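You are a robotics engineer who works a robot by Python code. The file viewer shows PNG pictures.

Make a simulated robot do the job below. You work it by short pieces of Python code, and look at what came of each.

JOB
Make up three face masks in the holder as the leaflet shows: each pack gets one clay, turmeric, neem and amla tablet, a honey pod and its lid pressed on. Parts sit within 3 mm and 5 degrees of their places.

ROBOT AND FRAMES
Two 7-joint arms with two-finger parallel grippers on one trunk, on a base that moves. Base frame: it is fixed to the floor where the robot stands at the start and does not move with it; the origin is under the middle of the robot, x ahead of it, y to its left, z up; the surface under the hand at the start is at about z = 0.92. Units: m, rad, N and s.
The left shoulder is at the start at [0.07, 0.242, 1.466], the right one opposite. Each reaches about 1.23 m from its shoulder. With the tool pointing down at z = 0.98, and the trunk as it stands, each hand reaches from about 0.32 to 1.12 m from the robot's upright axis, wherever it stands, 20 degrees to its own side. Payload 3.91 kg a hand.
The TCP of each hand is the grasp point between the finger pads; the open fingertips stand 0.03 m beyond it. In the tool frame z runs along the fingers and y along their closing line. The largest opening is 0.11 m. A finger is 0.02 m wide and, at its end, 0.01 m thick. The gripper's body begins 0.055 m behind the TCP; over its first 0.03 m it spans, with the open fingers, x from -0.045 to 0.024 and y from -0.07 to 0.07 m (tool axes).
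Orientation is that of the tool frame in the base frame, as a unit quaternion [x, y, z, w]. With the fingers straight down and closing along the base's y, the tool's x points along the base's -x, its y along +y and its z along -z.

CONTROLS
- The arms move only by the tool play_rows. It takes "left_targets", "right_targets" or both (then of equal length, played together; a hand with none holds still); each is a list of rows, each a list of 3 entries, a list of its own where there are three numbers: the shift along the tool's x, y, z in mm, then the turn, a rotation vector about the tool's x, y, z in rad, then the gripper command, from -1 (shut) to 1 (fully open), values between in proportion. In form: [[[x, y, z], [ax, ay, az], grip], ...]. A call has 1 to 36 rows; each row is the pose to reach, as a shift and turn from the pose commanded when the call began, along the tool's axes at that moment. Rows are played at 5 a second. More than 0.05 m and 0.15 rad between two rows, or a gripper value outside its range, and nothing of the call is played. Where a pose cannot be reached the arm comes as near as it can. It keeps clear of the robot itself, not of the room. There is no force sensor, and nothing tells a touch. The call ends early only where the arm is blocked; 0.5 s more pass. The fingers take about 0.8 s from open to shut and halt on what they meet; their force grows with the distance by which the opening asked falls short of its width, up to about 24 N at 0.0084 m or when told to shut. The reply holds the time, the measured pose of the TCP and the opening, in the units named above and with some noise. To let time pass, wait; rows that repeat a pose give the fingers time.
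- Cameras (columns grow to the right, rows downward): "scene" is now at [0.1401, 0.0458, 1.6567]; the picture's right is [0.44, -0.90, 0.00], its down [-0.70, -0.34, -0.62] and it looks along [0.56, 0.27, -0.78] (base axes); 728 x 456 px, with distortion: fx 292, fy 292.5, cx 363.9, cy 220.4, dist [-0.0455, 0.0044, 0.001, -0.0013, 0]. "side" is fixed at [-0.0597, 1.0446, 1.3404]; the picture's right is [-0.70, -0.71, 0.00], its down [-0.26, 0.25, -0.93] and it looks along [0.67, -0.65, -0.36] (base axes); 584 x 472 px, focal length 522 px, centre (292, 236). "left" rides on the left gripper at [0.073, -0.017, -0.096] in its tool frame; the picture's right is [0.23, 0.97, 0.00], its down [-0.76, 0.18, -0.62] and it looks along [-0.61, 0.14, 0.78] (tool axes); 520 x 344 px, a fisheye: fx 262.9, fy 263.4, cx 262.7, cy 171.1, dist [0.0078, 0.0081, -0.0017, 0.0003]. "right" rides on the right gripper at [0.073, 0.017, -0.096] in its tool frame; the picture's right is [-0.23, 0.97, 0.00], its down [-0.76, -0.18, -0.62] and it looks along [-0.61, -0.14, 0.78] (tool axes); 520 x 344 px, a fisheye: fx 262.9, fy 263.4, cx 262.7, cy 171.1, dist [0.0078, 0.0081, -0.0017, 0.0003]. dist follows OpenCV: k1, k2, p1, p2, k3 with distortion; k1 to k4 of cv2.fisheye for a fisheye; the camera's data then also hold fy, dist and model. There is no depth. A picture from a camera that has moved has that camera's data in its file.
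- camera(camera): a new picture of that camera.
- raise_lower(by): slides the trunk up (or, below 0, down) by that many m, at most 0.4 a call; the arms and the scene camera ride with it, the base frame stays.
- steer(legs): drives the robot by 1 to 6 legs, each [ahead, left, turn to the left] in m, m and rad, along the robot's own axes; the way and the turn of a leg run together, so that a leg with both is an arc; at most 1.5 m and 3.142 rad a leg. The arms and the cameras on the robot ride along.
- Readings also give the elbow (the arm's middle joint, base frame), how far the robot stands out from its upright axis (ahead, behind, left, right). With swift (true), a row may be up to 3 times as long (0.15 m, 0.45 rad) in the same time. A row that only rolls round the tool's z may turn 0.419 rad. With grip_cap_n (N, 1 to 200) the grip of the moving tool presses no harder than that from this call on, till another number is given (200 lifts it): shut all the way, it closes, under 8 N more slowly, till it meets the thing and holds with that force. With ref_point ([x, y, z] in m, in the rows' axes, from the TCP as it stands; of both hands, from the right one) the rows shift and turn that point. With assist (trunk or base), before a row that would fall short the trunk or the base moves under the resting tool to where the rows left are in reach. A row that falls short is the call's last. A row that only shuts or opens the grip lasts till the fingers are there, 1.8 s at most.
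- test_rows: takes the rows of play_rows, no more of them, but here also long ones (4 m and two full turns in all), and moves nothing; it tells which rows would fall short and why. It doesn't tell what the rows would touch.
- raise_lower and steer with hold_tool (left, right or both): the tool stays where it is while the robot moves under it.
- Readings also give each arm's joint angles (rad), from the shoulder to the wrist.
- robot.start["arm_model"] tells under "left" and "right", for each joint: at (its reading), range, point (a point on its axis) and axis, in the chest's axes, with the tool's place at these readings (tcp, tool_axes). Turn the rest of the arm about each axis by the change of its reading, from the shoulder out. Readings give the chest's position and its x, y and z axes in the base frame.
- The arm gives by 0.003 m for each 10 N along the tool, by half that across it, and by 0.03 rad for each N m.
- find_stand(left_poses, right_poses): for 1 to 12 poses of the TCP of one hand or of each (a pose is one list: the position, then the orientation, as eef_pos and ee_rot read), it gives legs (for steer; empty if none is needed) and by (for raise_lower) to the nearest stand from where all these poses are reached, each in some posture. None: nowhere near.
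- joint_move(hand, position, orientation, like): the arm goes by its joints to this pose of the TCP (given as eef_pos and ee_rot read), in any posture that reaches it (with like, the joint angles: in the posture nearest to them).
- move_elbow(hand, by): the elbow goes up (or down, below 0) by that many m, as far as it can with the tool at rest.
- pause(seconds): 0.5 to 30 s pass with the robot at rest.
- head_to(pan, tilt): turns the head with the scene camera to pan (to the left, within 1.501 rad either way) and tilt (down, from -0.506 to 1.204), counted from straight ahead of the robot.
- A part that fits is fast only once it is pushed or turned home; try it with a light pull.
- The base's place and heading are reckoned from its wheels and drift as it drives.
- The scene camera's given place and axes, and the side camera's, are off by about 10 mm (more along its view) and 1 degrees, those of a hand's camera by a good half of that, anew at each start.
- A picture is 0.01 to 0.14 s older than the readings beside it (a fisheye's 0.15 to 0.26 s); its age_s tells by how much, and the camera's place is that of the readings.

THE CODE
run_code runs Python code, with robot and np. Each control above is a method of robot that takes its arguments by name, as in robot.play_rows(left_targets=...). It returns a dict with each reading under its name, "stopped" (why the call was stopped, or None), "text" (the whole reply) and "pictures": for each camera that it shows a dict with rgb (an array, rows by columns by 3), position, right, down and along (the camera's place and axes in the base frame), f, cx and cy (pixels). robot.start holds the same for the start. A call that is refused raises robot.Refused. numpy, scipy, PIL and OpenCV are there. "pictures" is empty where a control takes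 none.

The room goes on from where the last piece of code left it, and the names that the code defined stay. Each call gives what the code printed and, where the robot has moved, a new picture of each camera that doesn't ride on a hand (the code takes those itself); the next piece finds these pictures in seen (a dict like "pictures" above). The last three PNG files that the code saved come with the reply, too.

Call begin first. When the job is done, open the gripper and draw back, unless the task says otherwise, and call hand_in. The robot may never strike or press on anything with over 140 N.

Request:
begin()

```text
The code runs in /workdir/runs/start0.
t: 0.0
left_eef_pos: [0.6024, 0.6236, 1.1848]
left_ee_rot: [0.001, 1.0, -0.001, -0.002]
left_width: 0.1102
left_joint angles: [0.143, 1.431, -0.201, 1.944, 1.417, -1.566, 0.396]
left_elbow: [0.1186, 0.7764, 1.3874]
right_eef_pos: [0.6888, 0.0587, 1.2549]
right_ee_rot: [0.0, 1.0, 0.0, 0.0]
right_width: 0.1102
right_joint angles: [2.258, 0.106, -2.431, 1.876, 2.232, -0.778, 1.171]
right_elbow: [0.5042, -0.2759, 1.786]
trunk travel left (down, up): [-0.911, 0.029]
robot x, y, heading: [-0.0027, -0.0008, -0.001]
stands out: [0.752, 0.27, 0.869, 0.354]
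chest position: [0.013, 0.0066, 1.4656]
chest axes: [[1.0, 0.0, -0.0079], [0.0, 1.0, -0.0049], [0.0079, 0.0049, 1.0]]
head pan, tilt: [0.456, 0.89]
at 0 s; pictures: scene, side
```

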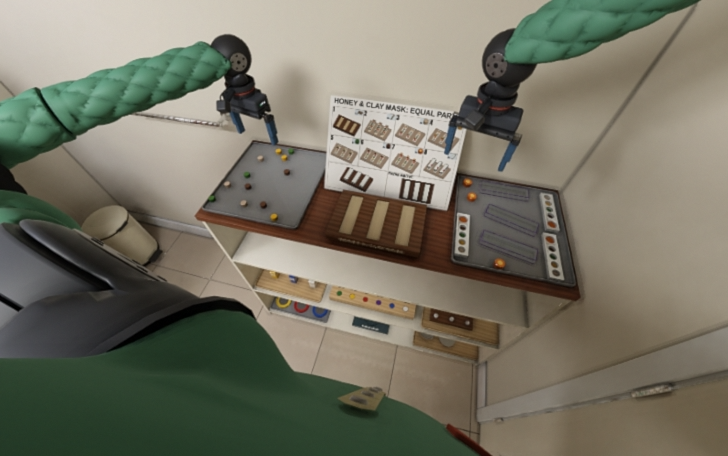

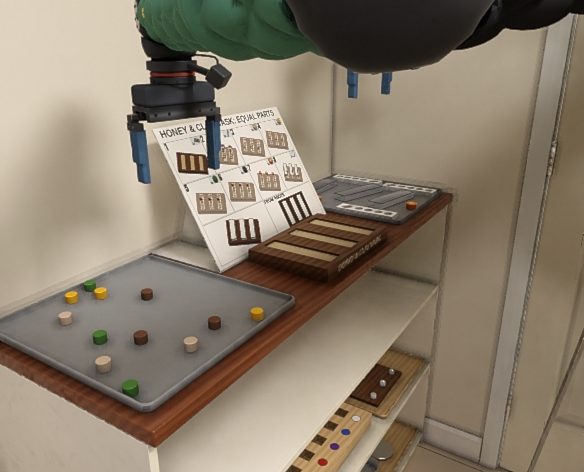

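```python
from PIL import Image
import cv2, json
def save(p,name,s=1):
    im=Image.fromarray(p['rgb'])
    if s!=1: im=im.resize((int(im.width*s),int(im.height*s)),Image.LANCZOS)
    im.save(name)
print(robot.start.keys())
print(robot.start['text'])
print(robot.start['arm_model'])
r=robot.camera(camera='left'); print(r['text']); pl=r['pictures']['left']
print({k:v for k,v in pl.items() if k!='rgb'})
save(pl,'l.png',2)
r=robot.camera(camera='right'); pr=r['pictures']['right']; save(pr,'r.png',2)
p=robot.start['pictures']['scene']
print({k:v for k,v in p.items() if k!='rgb'})
Image.fromarray(p['rgb'][80:310,180:600]).resize((1680,920),Image.LANCZOS).save('s.png')
```

```text
dict_keys(['stopped', 'text', 't', 'left_eef_pos', 'left_ee_rot', 'left_width', 'left_joint angles', 'left_elbow', 'right_eef_pos', 'right_ee_rot', 'right_width', 'right_joint angles', 'right_elbow', 'trunk travel left (down, up)', 'robot x, y, heading', 'stands out', 'chest position', 'chest axes', 'head pan, tilt', 'pictures', 'arm_model'])
t: 0.0
left_eef_pos: [0.6024, 0.6236, 1.1848]
left_ee_rot: [0.001, 1.0, -0.001, -0.002]
left_width: 0.1102
left_joint angles: [0.143, 1.431, -0.201, 1.944, 1.417, -1.566, 0.396]
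left_elbow: [0.1186, 0.7764, 1.3874]
right_eef_pos: [0.6888, 0.0587, 1.2549]
right_ee_rot: [0.0, 1.0, 0.0, 0.0]
right_width: 0.1102
right_joint angles: [2.258, 0.106, -2.431, 1.876, 2.232, -0.778, 1.171]
right_elbow: [0.5042, -0.2759, 1.786]
trunk travel left (down, up): [-0.911, 0.029]
robot x, y, heading: [-0.0027, -0.0008, -0.001]
stands out: [0.752, 0.27, 0.869, 0.354]
chest position: [0.013, 0.0066, 1.4656]
chest axes: [[1.0, 0.0, -0.0079], [0.0, 1.0, -0.0049], [0.0079, 0.0049, 1.0]]
head pan, tilt: [0.456, 0.89]
{'left': {'at': [0.14399, 1.43134, -0.20106, 1.94482, 1.41686, -1.56626, 0.39602], 'range': [[-1.15192, 2.96706], [-0.40143, 2.56563], [-2.56563, 2.56563], [0.03491, 2.51327], [-2.86234, 2.86234], [-2.00713, 2.00713], [-3.00197, 3.00197]], 'point': [[0.0584, 0.1486, 0.002], [0.0584, 0.2353, 0.0024], [0.0618, 0.396, -0.0191], [0.1068, 0.7702, -0.0711], [0.2683, 0.7421, -0.0756], [0.5812, 0.6105, -0.0742], [0.5819, 0.6109, -0.1292]], 'axis': [[0.0, -1.0, -0.0049], [0.9885, -0.0007, 0.1513], [-0.021, -0.991, 0.1326], [-0.0507, -0.1314, -0.99], [-0.9218, 0.3877, -0.0042], [-0.3876, -0.9217, -0.0127], [-0.013, -0.0083, 0.9999]], 'slides': [False, False, False, False, False, False, False], 'tcp': [0.5837, 0.6121, -0.2641], 'tool_axes': [[-0.9999, 0.0022, -0.0129], [0.0021, 1.0, 0.0083], [0.013, 0.0083, -0.9999]]}, 'right': {'at': [2.25776, 0.10699, -2.43142, 1.87693, 2.2321, -0.77894, 1.17112], 'range': [[-1.15192, 2.96706], [-0.40143, 2.56563], [-2.56563, 2.56563], [0.03491, 2.51327], [-2.86234, 2.86234], [-2.00713, 2.00713], [-3.00197, 3.00197]], 'point': [[0.0584, -0.1631, 0.0004], [0.0584, -0.2497, 0.0], [0.1823, -0.2675, 0.1032], [0.4914, -0.285, 0.3242], [0.5698, -0.1771, 0.2286], [0.6661, 0.0448, -0.0095], [0.6669, 0.0453, -0.0645]], 'axis': [[0.0, -1.0, -0.0049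], [0.6403, 0.0038, -0.7681], [0.7637, -0.1099, 0.6361], [-0.3553, 0.7512, 0.5563], [0.2837, 0.6538, -0.7015], [0.9211, -0.3891, 0.0099], [0.0147, 0.0093, -0.9998]], 'slides': [False, False, False, False, False, False, False], 'tcp': [0.6689, 0.0465, -0.1995], 'tool_axes': [[-0.9999, 0.0001, -0.0147], [0.0, 1.0, 0.0093], [0.0147, 0.0093, -0.9998]]}}
taken
{'position': array([0.5308, 0.6061, 1.2794]), 'right': array([-0.2251,  0.9743, -0.0021]), 'down': array([0.7635, 0.1777, 0.6208]), 'along': array([ 0.6053,  0.1381, -0.7839]), 'f': 262.9, 'cx': 262.7, 'cy': 171.1, 'fy': 263.4, 'dist': array([ 0.0078,  0.0081, -0.0017,  0.0003]), 'model': 'fisheye', 'age_s': 0.215}
{'position': array([0.1401, 0.0458, 1.6567]), 'right': array([ 0.4396, -0.8982,  0.0009]), 'down': array([-0.7027, -0.3446, -0.6225]), 'along': array([ 0.5594,  0.273 , -0.7826]), 'f': 292.0, 'cx': 363.9, 'cy': 220.4, 'fy': 292.5, 'dist': array([-0.0455,  0.0044,  0.001 , -0.0013,  0.    ]), 'model': 'radial', 'age_s': 0.122}
at 0 s; pictures: l.png, r.png, s.png
```

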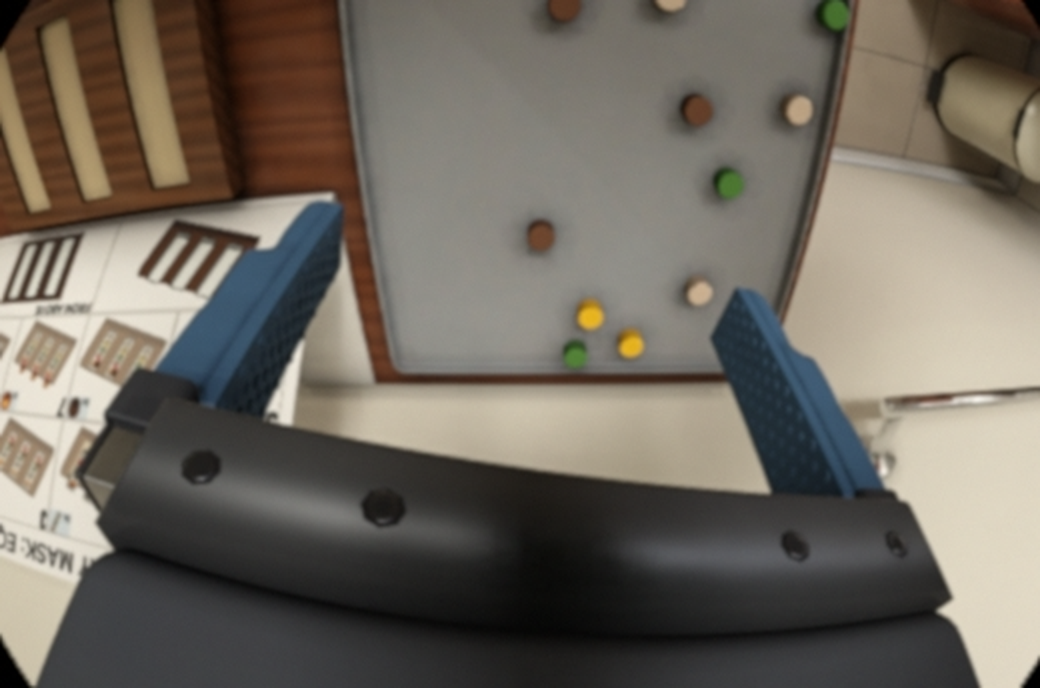

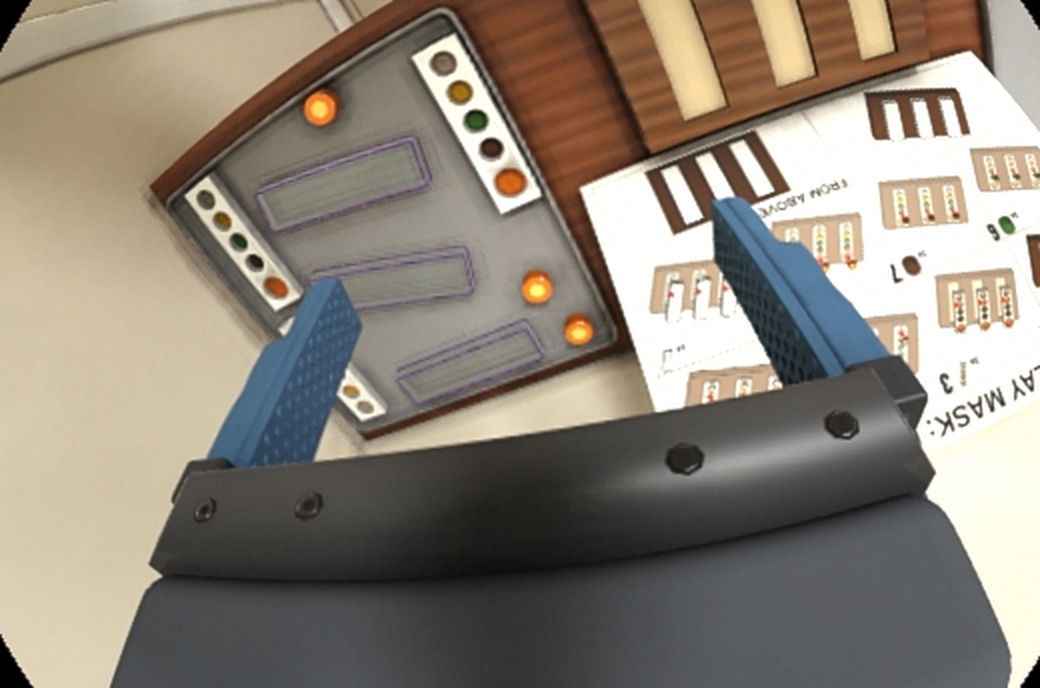

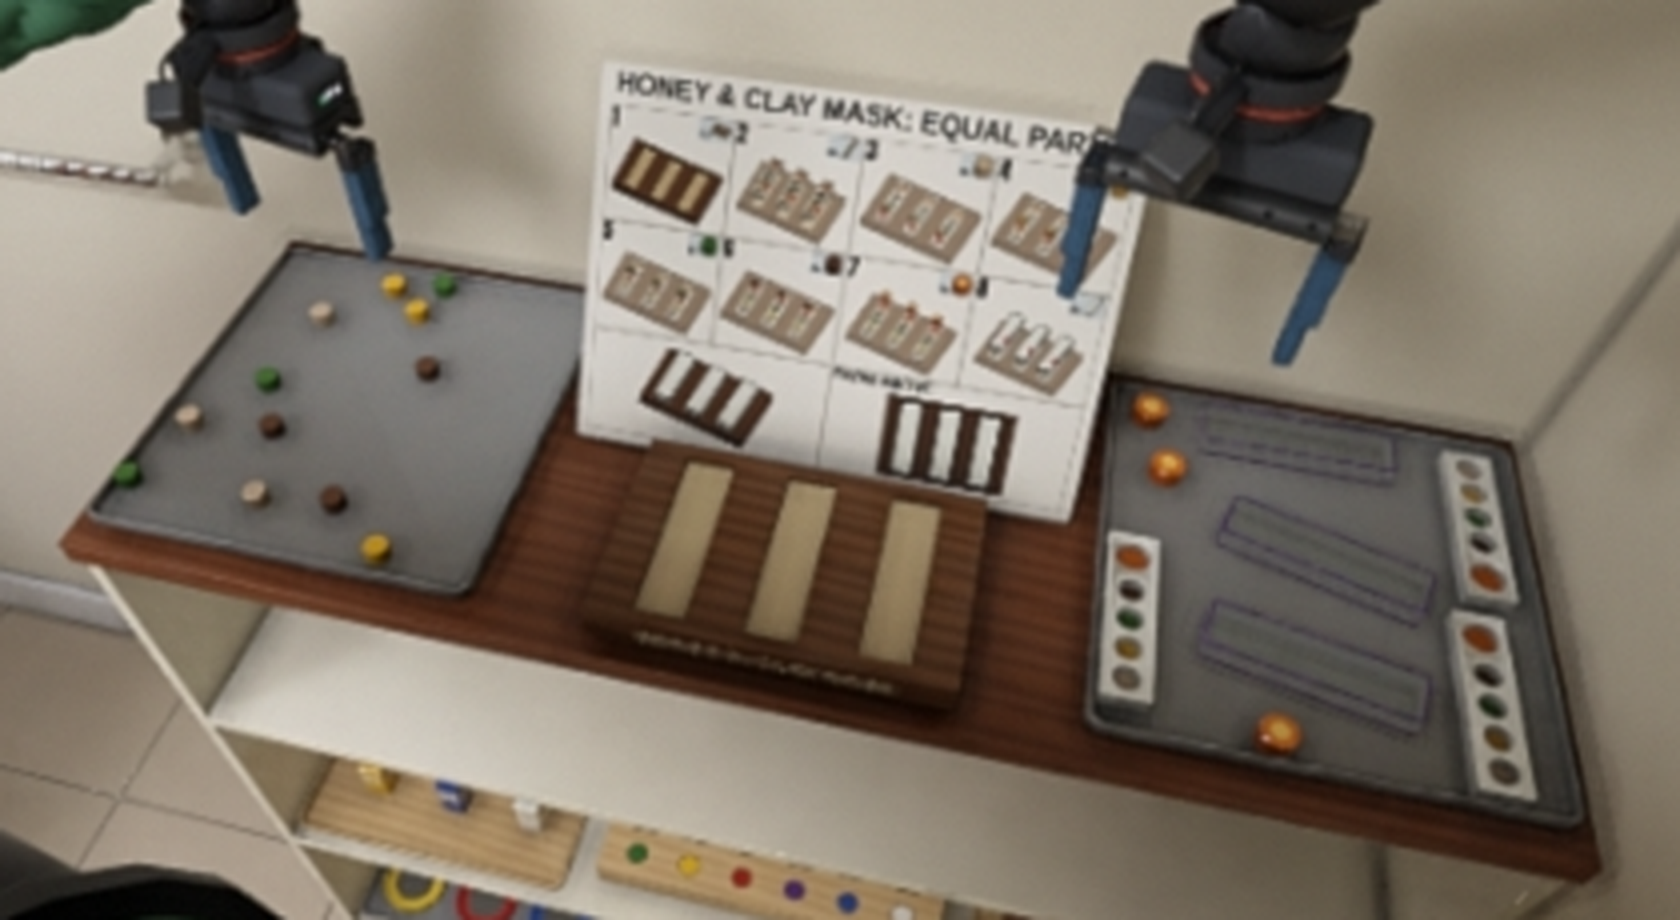

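```python
from scipy.spatial.transform import Rotation as Rot, Slerp
import time
np.set_printoptions(precision=4,suppress=True,linewidth=150)
def Kof(p): return np.array([[p['f'],0,p['cx']],[0,p.get('fy',p['f']),p['cy']],[0,0,1.]])
def camR(p):
    R=np.array([p['right'],p['down'],p['along']]).T
    u,s,vt=np.linalg.svd(R); return u@vt
def rays_cam(p,uv):
    uv=np.array(uv,float).reshape(-1,1,2); K=Kof(p); m=p.get('model')
    if m=='fisheye': n=cv2.fisheye.undistortPoints(uv,K,np.array(p['dist'],float).reshape(4,1))
    elif m=='radial': n=cv2.undistortPoints(uv,K,np.array(p['dist'],float))
    else: n=cv2.undistortPoints(uv,K,None)
    n=n.reshape(-1,2); d=np.c_[n,np.ones(len(n))]
    return d/np.linalg.norm(d,axis=1,keepdims=True)
def rays(p,uv): return rays_cam(p,uv)@camR(p).T
def onz(p,uv,z):
    d=rays(p,uv); o=np.array(p['position']); t=(z-o[2])/d[:,2]
    return (o+d*t[:,None]).squeeze()
def proj_cam(p,X):
    X=np.array(X,float).reshape(-1,3); m=p.get('model'); K=Kof(p)
    if m=='fisheye':
        r=np.hypot(X[:,0],X[:,1]); th=np.arctan2(r,X[:,2]); k=p['dist']
        td=th*(1+k[0]*th**2+k[1]*th**4+k[2]*th**6+k[3]*th**8)
        s=td/np.maximum(r,1e-12)
        return np.c_[K[0,0]*X[:,0]*s+K[0,2],K[1,1]*X[:,1]*s+K[1,2]]
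    D=np.array(p['dist'],float) if m=='radial' else None
    return cv2.projectPoints(X,np.zeros(3),np.zeros(3),K,D)[0].reshape(-1,2)
def proj(p,X):
    X=np.array(X,float).reshape(-1,3)
    return proj_cam(p,(X-np.array(p['position']))@camR(p))
def tri(obs):
    A=np.zeros((3,3));b=np.zeros(3)
    for p,uv in obs:
        d=rays(p,[uv])[0]; M=np.eye(3)-np.outer(d,d); A+=M; b+=M@np.array(p['position'])
    X=np.linalg.solve(A,b)
    return X,[ (proj(p,X)[0]-uv).round(1).tolist() for p,uv in obs]
ps=robot.start['pictures']['scene']; pd=robot.start['pictures']['side']
def S(u,v): return (180+u/4,80+v/4)
for n,uv in dict(tabFL=(65,545),tabFR=(1597,868),tabBL=(290,243),tabBR=(1520,445),leafBL=(578,435),leafBR=(1068,520)).items(): print(n,onz(ps,[S(*uv)],0.92))
for n,uv in dict(hFL=(580,610),hFR=(958,680),hBL=(652,443),hBR=(987,500)).items(): print(n,onz(ps,[S(*uv)],0.945))
print('leaf TL',tri([(ps,S(605,63)),(pd,(153,130))]))
print('leaf TR',tri([(ps,S(1148,130)),(pd,(276,107))]))
print('leaf BL',tri([(ps,S(578,435)),(pd,(221,272))]))
print('yellow',tri([(ps,S(376,545)),(pd,(257,311))]))
print('green',tri([(ps,S(268,376)),(pd,(100,334)),(pl,(729/2,184/2))]))
print('pod',tri([(ps,S(1278,733)),(pd,(411,205)),(pr,(321/2,107/2))]))
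```

```text
tabFL [0.4391 0.8076 0.92  ]
tabFR [ 0.6869 -0.3444  0.92  ]
tabBL [0.8429 0.9051 0.92  ]
tabBR [ 1.0981 -0.2718  0.92  ]
leafBL [0.7335 0.4904 0.92  ]
leafBR [0.8286 0.0734 0.92  ]
hFL [0.5554 0.3789 0.945 ]
hFR [0.6216 0.1018 0.945 ]
hBL [0.7328 0.414  0.945 ]
hBR [0.7967 0.1382 0.945 ]
leaf TL (array([0.8771, 0.5186, 1.1767]), [[0.7, 3.9], [-3.3, -5.3]])
leaf TR (array([0.9653, 0.1092, 1.1789]), [[-0.0, 5.0], [-3.0, -4.7]])
leaf BL (array([0.7258, 0.4867, 0.9091]), [[0.1, 3.9], [-4.7, -5.1]])
yellow (array([0.5338, 0.559 , 0.9258]), [[-0.2, 4.6], [-6.5, -6.3]])
green (array([0.6384, 0.7746, 0.9289]), [[-3.9, 5.4], [-3.7, -6.8], [-6.7, 7.7]])
pod (array([ 0.6717, -0.1142,  0.9266]), [[-3.9, 4.9], [-0.5, -3.3], [-0.4, 6.4]])
at 0 s; pictures: none, as the robot has not moved
```

```python
r=robot.head_to(pan=-0.7,tilt=0.7); print(r['text']); 
p1=robot.camera(camera='scene')['pictures']['scene']; save(p1,'a.png',1.5)
r=robot.head_to(pan=1.2,tilt=0.7)
p2=robot.camera(camera='scene')['pictures']['scene']; save(p2,'b.png',1.5)
r=robot.head_to(pan=0.2,tilt=0.85)
```

```text
t: 1.8
left_eef_pos: [0.6038, 0.6222, 1.1833]
left_ee_rot: [0.002, 1.0, -0.002, -0.002]
left_width: 0.1102
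left_joint angles: [0.147, 1.426, -0.201, 1.944, 1.415, -1.573, 0.396]
left_elbow: [0.1175, 0.778, 1.3873]
right_eef_pos: [0.6888, 0.0589, 1.2547]
right_ee_rot: [0.0, 1.0, -0.001, 0.0]
right_width: 0.1102
right_joint angles: [2.257, 0.106, -2.431, 1.876, 2.232, -0.78, 1.171]
right_elbow: [0.5061, -0.2788, 1.7854]
trunk travel left (down, up): [-0.911, 0.029]
robot x, y, heading: [-0.0027, -0.0008, -0.001]
stands out: [0.752, 0.27, 0.869, 0.354]
chest position: [0.013, 0.0066, 1.4656]
chest axes: [[1.0, 0.0, -0.0079], [0.0, 1.0, -0.0049], [0.0079, 0.0049, 1.0]]
head pan, tilt: [-0.698, 0.7]
at 6 s; pictures: scene, side, a.png, b.png
```

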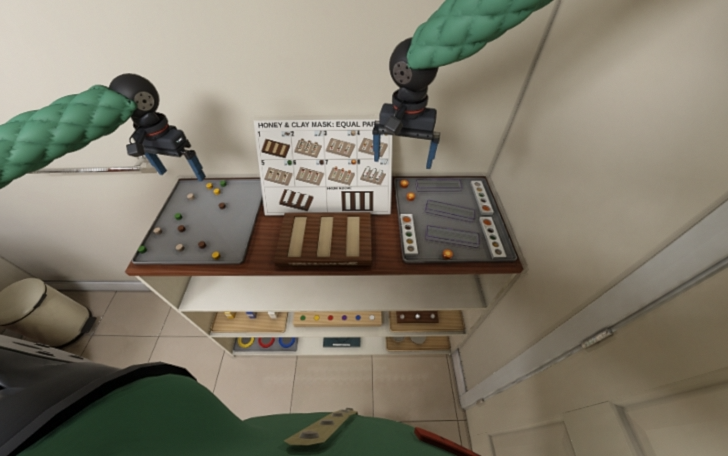

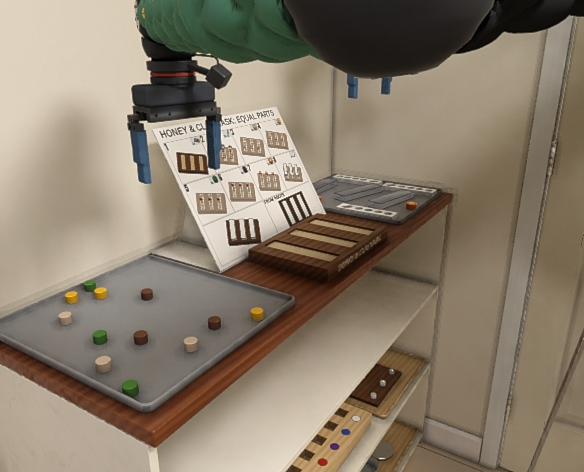

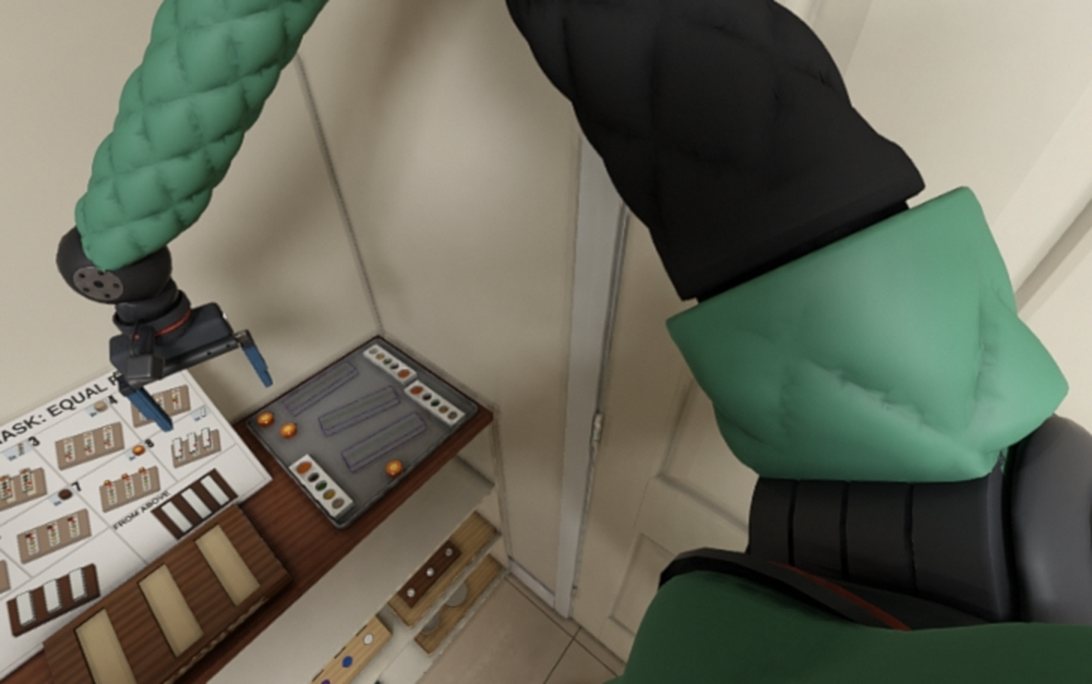

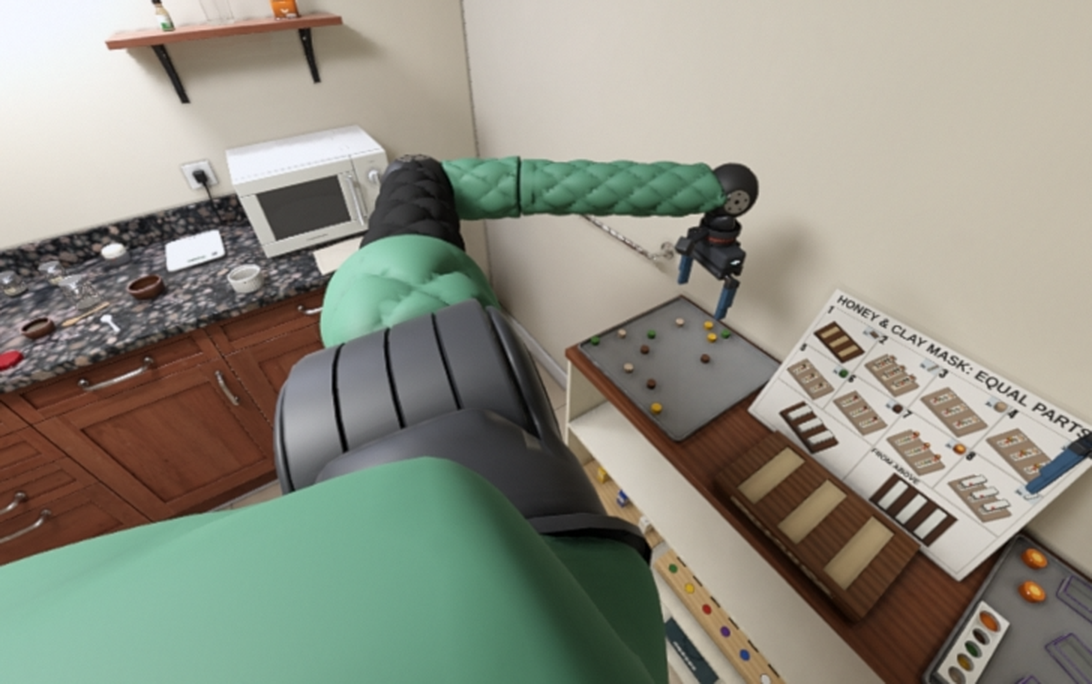

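```python
r=robot.steer(legs=[[0,0,0.213],[0.07,0.12,0]]); print(r['text'])
r=robot.head_to(pan=0.0,tilt=0.9); print(r['text'])
```

```text
t: 8.6
left_eef_pos: [0.4998, 0.872, 1.1831]
left_ee_rot: [-0.106, 0.994, -0.001, -0.003]
left_width: 0.1102
left_joint angles: [0.148, 1.424, -0.201, 1.943, 1.415, -1.574, 0.394]
left_elbow: [-0.0048, 0.9187, 1.3842]
right_eef_pos: [0.7043, 0.337, 1.2526]
right_ee_rot: [-0.107, 0.994, -0.002, -0.001]
right_width: 0.1102
right_joint angles: [2.257, 0.106, -2.429, 1.874, 2.232, -0.782, 1.171]
right_elbow: [0.5968, -0.0272, 1.7858]
trunk travel left (down, up): [-0.911, 0.029]
robot x, y, heading: [0.0452, 0.1336, 0.218]
stands out: [0.753, 0.27, 0.87, 0.352]
chest position: [0.0537, 0.1427, 1.4653]
chest axes: [[0.977, 0.2133, -0.0085], [-0.2133, 0.977, -0.0057], [0.0071, 0.0074, 0.9999]]
head pan, tilt: [0.201, 0.848]
t: 9.8
left_eef_pos: [0.4995, 0.8673, 1.1853]
left_ee_rot: [-0.106, 0.994, 0.0, -0.003]
left_width: 0.1102
left_joint angles: [0.147, 1.426, -0.201, 1.946, 1.414, -1.573, 0.398]
left_elbow: [-0.0048, 0.9187, 1.3842]
right_eef_pos: [0.7033, 0.3367, 1.2533]
right_ee_rot: [-0.107, 0.994, -0.001, 0.0]
right_width: 0.1102
right_joint angles: [2.257, 0.106, -2.431, 1.876, 2.232, -0.78, 1.173]
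right_elbow: [0.5968, -0.0272, 1.7858]
trunk travel left (down, up): [-0.911, 0.029]
robot x, y, heading: [0.0451, 0.1333, 0.218]
stands out: [0.751, 0.27, 0.868, 0.354]
chest position: [0.0531, 0.1408, 1.4659]
chest axes: [[0.977, 0.2131, -0.0078], [-0.2131, 0.977, -0.0048], [0.0066, 0.0063, 1.0]]
head pan, tilt: [0.0, 0.899]
at 10 s; pictures: scene, side
```

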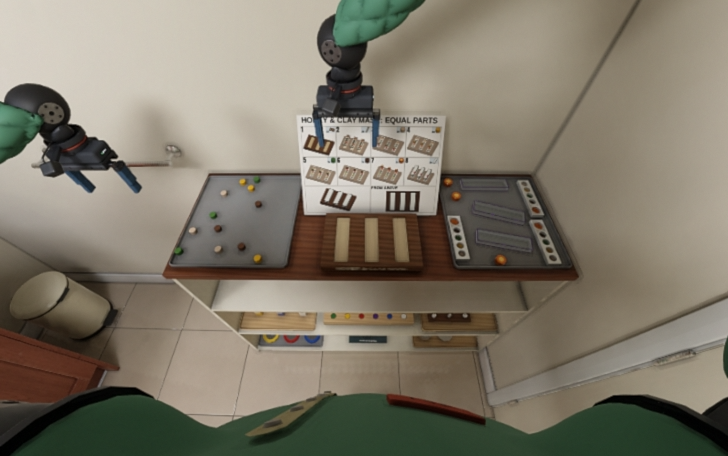

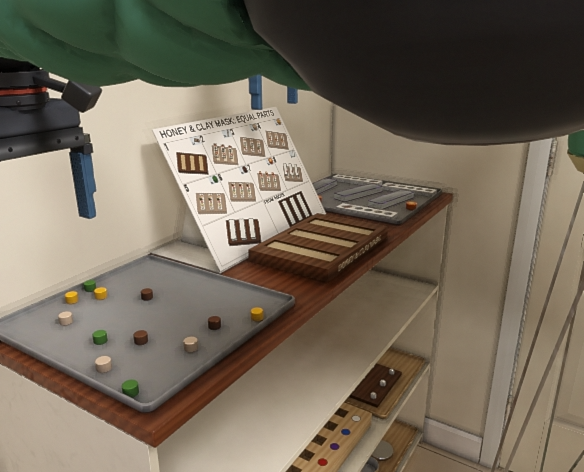

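```python
TH=0.218; O=np.array([0.045,0.133,0]); RW=Rot.from_euler('z',TH)
def toW(p): return RW.inv().apply(np.array(p)-O)
def toB(p): return RW.apply(np.array(p))+O
last={}
def upd(r):
    for k,v in r.items():
        if k not in('pictures','text'): last[k]=v
    return r
upd(r)
def meas(h): return toW(last[h+'_eef_pos']), RW.inv()*Rot.from_quat(last[h+'_ee_rot'])
def picW(p):
    q=dict(p); q['position']=toW(p['position'])
    for k in('right','down','along'): q[k]=RW.inv().apply(np.array(p[k]))
    return q
DOWN=Rot.from_quat([0,1,0,0])
def ori(yaw=0,pitch=0,roll=0):
    # degrees; pitch>0: fingers point forward; roll>0: fingers point to the left (before yaw)
    return Rot.from_euler('z',yaw,degrees=True)*Rot.from_euler('y',-pitch,degrees=True)*Rot.from_euler('x',roll,degrees=True)*DOWN
cmd={h:list(meas(h))+[1.0] for h in('left','right')}
def G(w): return float(np.clip(w/0.11*2-1,-1,1))
def mkrows(h,wps,step=0.03,astep=0.12):
    p0,R0,g0=cmd[h]; rows=[]; pc,Rc,gc=p0,R0,g0
    for wp in wps:
        p,R,g=wp[:3]; st=wp[3] if len(wp)>3 else step
        p=pc if p is None else np.array(p,float); R=Rc if R is None else R; g=gc if g is None else g
        rv=(Rc.inv()*R).as_rotvec()
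        n=max(1,int(np.ceil(np.linalg.norm(p-pc)/st-1e-9)),int(np.ceil(np.linalg.norm(rv)/astep-1e-9)))
        for i in range(1,n+1):
            rows.append((pc+(p-pc)*i/n,Rc*Rot.from_rotvec(rv*i/n),g))
        pc,Rc,gc=p,R,g
    return rows
def rel(h,rows):
    p0,R0,_=cmd[h]
    return [[(R0.inv().apply(p-p0)*1000).tolist(),(R0.inv()*R).as_rotvec().tolist(),float(g)] for p,R,g in rows]
class Stop(Exception): pass
def path(h,wps,step=0.03,astep=0.12,**kw):
    rows=mkrows(h,wps,step,astep)
    for i in range(0,len(rows),36):
        ch=rows[i:i+36]
        r=upd(robot.play_rows(**{h+'_targets':rel(h,ch)},**kw))
        if r['stopped']:
            print('STOPPED',r['text']); cmd[h]=list(meas(h))+[ch[-1][2]]; raise Stop(r['stopped'])
        cmd[h]=list(ch[-1])
    return r
def go(h,p=None,R=None,g=None,step=0.03,**kw): return path(h,[(p,R,g)],step,**kw)
def test(h,wps):
    rows=mkrows(h,wps,0.08,0.3)
    return robot.test_rows(**{h+'_targets':rel(h,rows[:36])})['text']
def st(h):
    p,R=meas(h); e=(R*cmd[h][1].inv()).as_rotvec()
    print(h,'t',last['t'],'pos',p,'err mm',((p-cmd[h][0])*1000).round(1),'rot err deg',np.degrees(e).round(2),'w',last[h+'_width'],'elbow',toW(last[h+'_elbow']).round(2),'q',np.round(last[h+'_joint angles'],2))
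shots=[]
def shot(c,wait=0):
    if wait: upd(robot.pause(seconds=wait))
    r=robot.camera(camera=c); p=picW(r['pictures'][c]); p['cam']=c; p['id']=len(shots)
    if c in cmd: p['tcp']=meas(c); p['cmd']=list(cmd[c]); p['w']=last[c+'_width']
    shots.append(p); return p
def rectify(p,origin,ex,ey,w,h,res):
    # image: col along ex, row along ey, origin = centre
    nx,ny=int(round(w/res)),int(round(h/res))
    a,b=np.meshgrid((np.arange(nx)-nx/2)*res,(np.arange(ny)-ny/2)*res)
    X=np.array(origin)+a[...,None]*np.array(ex)+b[...,None]*np.array(ey)
    uv=proj(p,X.reshape(-1,3)).reshape(ny,nx,2).astype(np.float32)
    return cv2.remap(p['rgb'],uv[...,0],uv[...,1],cv2.INTER_CUBIC)
def show(p,name,s=2,flip=True):
    a=p['rgb'][::-1,::-1] if flip else p['rgb']
    Image.fromarray(a).resize((int(a.shape[1]*s),int(a.shape[0]*s)),Image.LANCZOS).save(name)
for n,X in dict(TL=[0.8771,0.5186,1.1767],TR=[0.9653,0.1092,1.1789],BL=[0.7335,0.4904,0.92],BR=[0.8286,0.0734,0.92],hFL=[0.5554,0.3789,0.945],hBR=[0.7967,0.1382,0.945]).items(): print(n,toW(X))
st('left');st('right')
print(test('right',[([0.72,0.0,1.13],ori(0,35),1)]))
```

```text
TL [0.8958 0.1965 1.1767]
TR [ 0.8934 -0.2223  1.1789]
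BL [0.7495 0.2    0.92  ]
BR [ 0.7522 -0.2277  0.92  ]
hFL [0.5515 0.1297 0.945 ]
hBR [ 0.735  -0.1575  0.945 ]
left t 9.8 pos [0.6026 0.6186 1.1853] err mm [0. 0. 0.] rot err deg [0. 0. 0.] w 0.1102 elbow [0.12 0.78 1.38] q [ 0.15  1.43 -0.2   1.95  1.41 -1.57  0.4 ]
right t 9.8 pos [0.6868 0.0565 1.2533] err mm [0. 0. 0.] rot err deg [0. 0. 0.] w 0.1102 elbow [ 0.5  -0.28  1.79] q [ 2.26  0.11 -2.43  1.88  2.23 -0.78  1.17]
every row is in reach
at 10 s; pictures: scene, side
```

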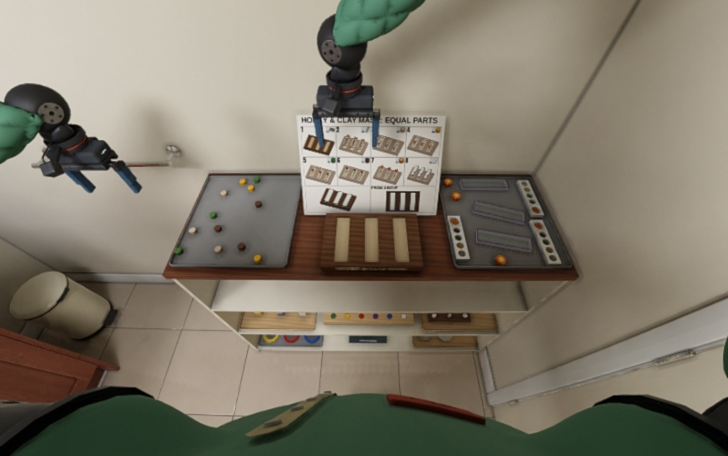

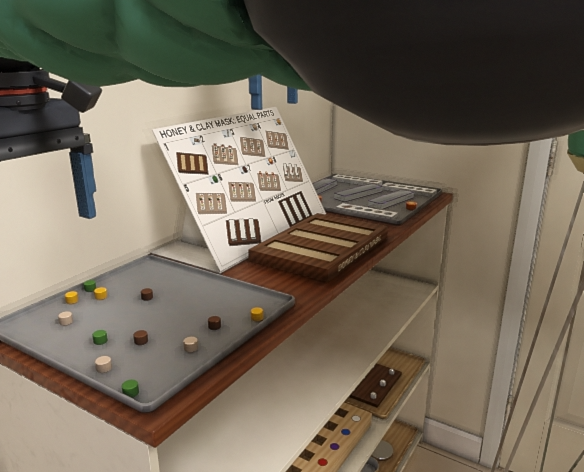

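```python
go('right',[0.76,0.08,1.19],ori(0,30),1); st('right')
a=shot('right',0.5)
go('right',[0.76,-0.12,1.19],ori(0,30),1); st('right')
b=shot('right',0.5)
lc=np.array([0.823,-0.013,1.049]); lup=np.array([0.487,0,0.873])
Image.fromarray(rectify(a,lc+[0,0.09,0],[0,-1,0],-lup,0.28,0.32,0.00025)).save('a.png')
Image.fromarray(rectify(b,lc+[0,-0.09,0],[0,-1,0],-lup,0.28,0.32,0.00025)).save('b.png')
show(b,'c.png')
```

```text
right t 11.8 pos [0.7586 0.0797 1.1896] err mm [-1.4 -0.3 -0.4] rot err deg [-0.2   0.16  0.29] w 0.1102 elbow [ 0.53 -0.22  1.74] q [ 2.16  0.01 -2.48  1.88  1.28 -0.69  1.98]
STOPPED t: 14.4
left_eef_pos: [0.5011, 0.8661, 1.1844]
left_ee_rot: [-0.106, 0.994, 0.0, -0.002]
left_width: 0.1102
left_joint angles: [0.157, 1.417, -0.204, 1.944, 1.412, -1.581, 0.396]
left_elbow: [-0.0044, 0.9148, 1.3808]
right_eef_pos: [0.8104, 0.1908, 1.1898]
right_ee_rot: [-0.106, 0.96, 0.029, 0.256]
right_width: 0.1102
right_joint angles: [1.899, 0.616, -2.187, 2.035, 1.03, -1.019, 1.625]
right_elbow: [0.6574, -0.2808, 1.5919]
right joints allow a turn about the tool's z of: [1.571, -4.712]
trunk travel left (down, up): [-0.91, 0.03]
robot x, y, heading: [0.045, 0.1333, 0.218]
stands out: [0.786, 0.27, 0.866, 0.619]
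chest position: [0.0534, 0.1401, 1.4643]
chest axes: [[0.9771, 0.2126, -0.0075], [-0.2126, 0.9771, -0.0036], [0.0066, 0.0051, 1.0]]
head pan, tilt: [0.0, 0.901]
stopped in row 7 (right hand): the arm was blocked; the commanded pose is now the measured one
Traceback (most recent call last):
  File "code6", line 4, in <module>
    go('right',[0.76,-0.12,1.19],ori(0,30),1); st('right')
    ~~^^^^^^^^^^^^^^^^^^^^^^^^^^^^^^^^^^^^^^^
  File "code5", line 46, in go
    def go(h,p=None,R=None,g=None,step=0.03,**kw): return path(h,[(p,R,g)],step,**kw)
                                                          ~~~~^^^^^^^^^^^^^^^^^^^^^^^
  File "code5", line 43, in path
    print('STOPPED',r['text']); cmd[h]=list(meas(h))+[ch[-1][2]]; raise Stop(r['stopped'])
                                                                  ^^^^^^^^^^^^^^^^^^^^^^^^
Stop: stopped in row 7 (right hand): the arm was blocked; the commanded pose is now the measured one
at 14 s; pictures: scene, side
```

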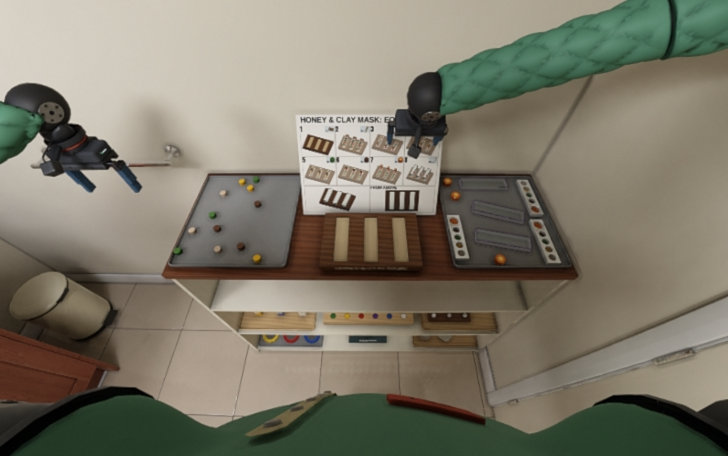

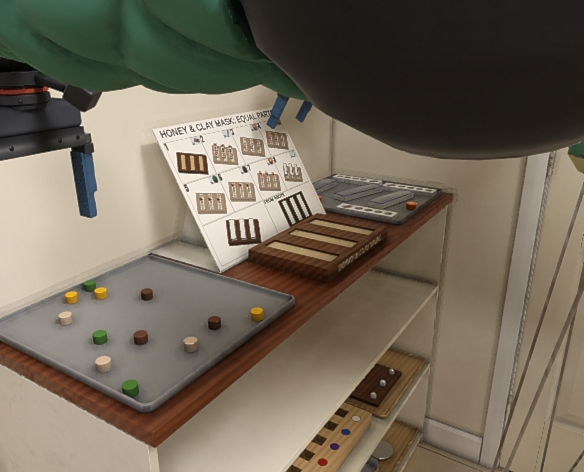

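```python
sc=picW(seen['scene'])
print('wall floor',onz(sc,[(487,352),(497,405),(478,350)],0))
print('table corners',onz(sc,[(163,273),(579,274),(207,174),(537,175)],0.92))
print('cabinet floor',onz(sc,[(103,385),(85,400)],0),'bin',onz(sc,[(100,330)],0))
q=picW(p2)
print('counter top front',onz(q,[(0,395/1.5),(330/1.5,283/1.5)],0.92))
print('microwave',onz(q,[(268/1.5,257/1.5),(365/1.5,235/1.5)],0.92))
st('right')
lc=np.array([0.823,-0.013,1.049]); lup=np.array([0.487,0,0.873])
Image.fromarray(rectify(a,lc+[0,0.06,0],[0,-1,0],-lup,0.36,0.32,0.00025)).save('a.png')
```

```text
wall floor [[ 0.539  -0.6684  0.    ]
 [ 0.2902 -0.6571  0.    ]
 [ 0.5502 -0.6215  0.    ]]
table corners [[ 0.5323  0.5716  0.92  ]
 [ 0.5251 -0.6182  0.92  ]
 [ 0.939   0.5778  0.92  ]
 [ 0.9347 -0.6473  0.92  ]]
cabinet floor [[0.3706 1.3384 0.    ]
 [0.3005 1.3976 0.    ]] bin [0.6495 1.5047 0.    ]
counter top front [[-0.6894  1.234   0.92  ]
 [ 0.1074  1.2519  0.92  ]]
microwave [[-0.0335  1.5398  0.92  ]
 [ 0.2875  1.4992  0.92  ]]
right t 14.4 pos [ 0.7598 -0.1091  1.1898] err mm [0. 0. 0.] rot err deg [0. 0. 0.] w 0.1102 elbow [ 0.51 -0.54  1.59] q [ 1.9   0.62 -2.19  2.04  1.03 -1.02  1.62]
at 14 s; pictures: a.png
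```

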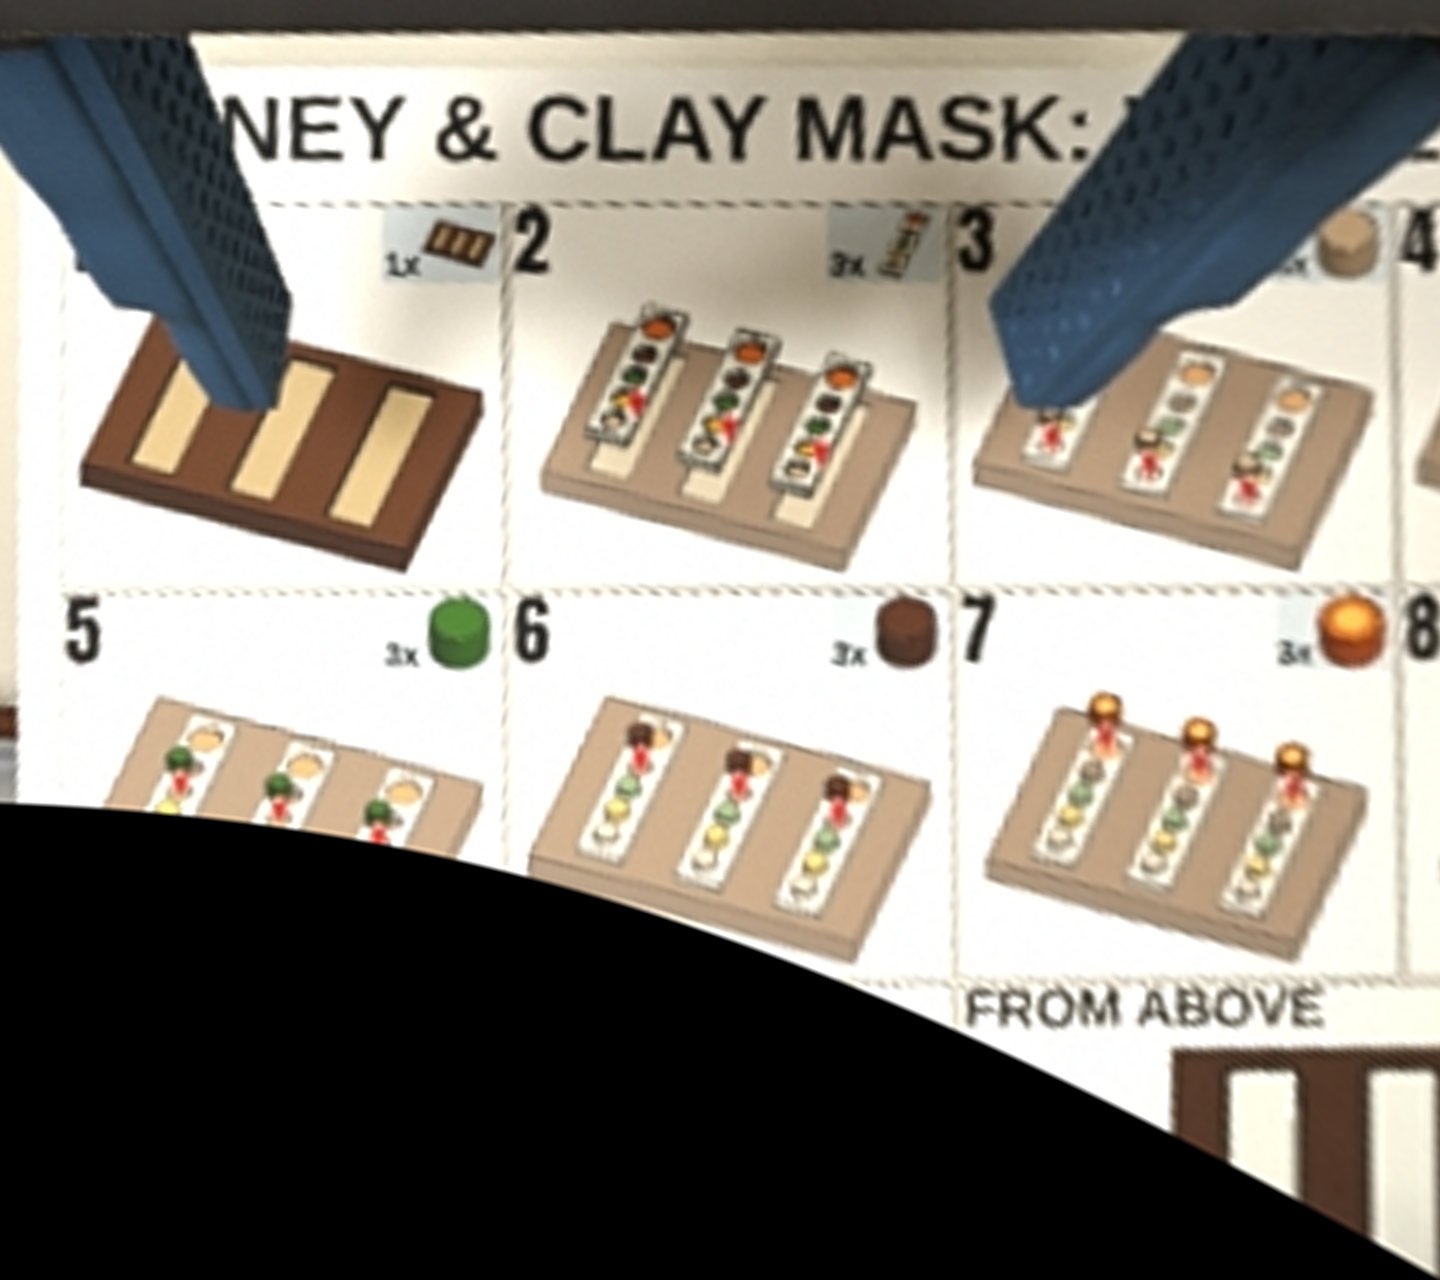

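```python
b=shot('right')
Image.fromarray(rectify(b,lc+[0,-0.08,0],[0,-1,0],-lup,0.32,0.32,0.00025)).save('b.png')
r=upd(robot.steer(legs=[[0.0,0.29,0]])); 
r=upd(robot.pause(seconds=1.0)); print(r['text'])
for h in cmd: cmd[h]=list(meas(h))+[1.0]; st(h)
c=shot('right')
Image.fromarray(rectify(c,lc+[0,0.08,0],[0,-1,0],-lup,0.32,0.32,0.00025)).save('c.png')
```

```text
t: 18.1
left_eef_pos: [0.4422, 1.1514, 1.1854]
left_ee_rot: [-0.104, 0.995, -0.002, -0.002]
left_width: 0.1102
left_joint angles: [0.154, 1.421, -0.202, 1.944, 1.414, -1.578, 0.396]
left_elbow: [-0.0636, 1.2031, 1.3848]
right_eef_pos: [0.7488, 0.4751, 1.1897]
right_ee_rot: [-0.104, 0.961, 0.029, 0.256]
right_width: 0.1102
right_joint angles: [1.899, 0.613, -2.185, 2.035, 1.03, -1.021, 1.627]
right_elbow: [0.5917, 0.0108, 1.5928]
trunk travel left (down, up): [-0.91, 0.03]
robot x, y, heading: [-0.0215, 0.4165, 0.209]
stands out: [0.786, 0.27, 0.865, 0.619]
chest position: [-0.0084, 0.4266, 1.4631]
chest axes: [[0.9779, 0.2088, -0.0079], [-0.2089, 0.9779, -0.0028], [0.0072, 0.0044, 1.0]]
head pan, tilt: [0.0, 0.899]
left t 18.1 pos [0.6081 0.9084 1.1854] err mm [0. 0. 0.] rot err deg [0. 0. 0.] w 0.1102 elbow [0.13 1.07 1.38] q [ 0.15  1.42 -0.2   1.94  1.41 -1.58  0.4 ]
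right t 18.1 pos [0.7611 0.1818 1.1897] err mm [0. 0. 0.] rot err deg [0. 0. 0.] w 0.1102 elbow [ 0.51 -0.24  1.59] q [ 1.9   0.61 -2.18  2.04  1.03 -1.02  1.63]
at 18 s; pictures: scene, side, b.png, c.png
```

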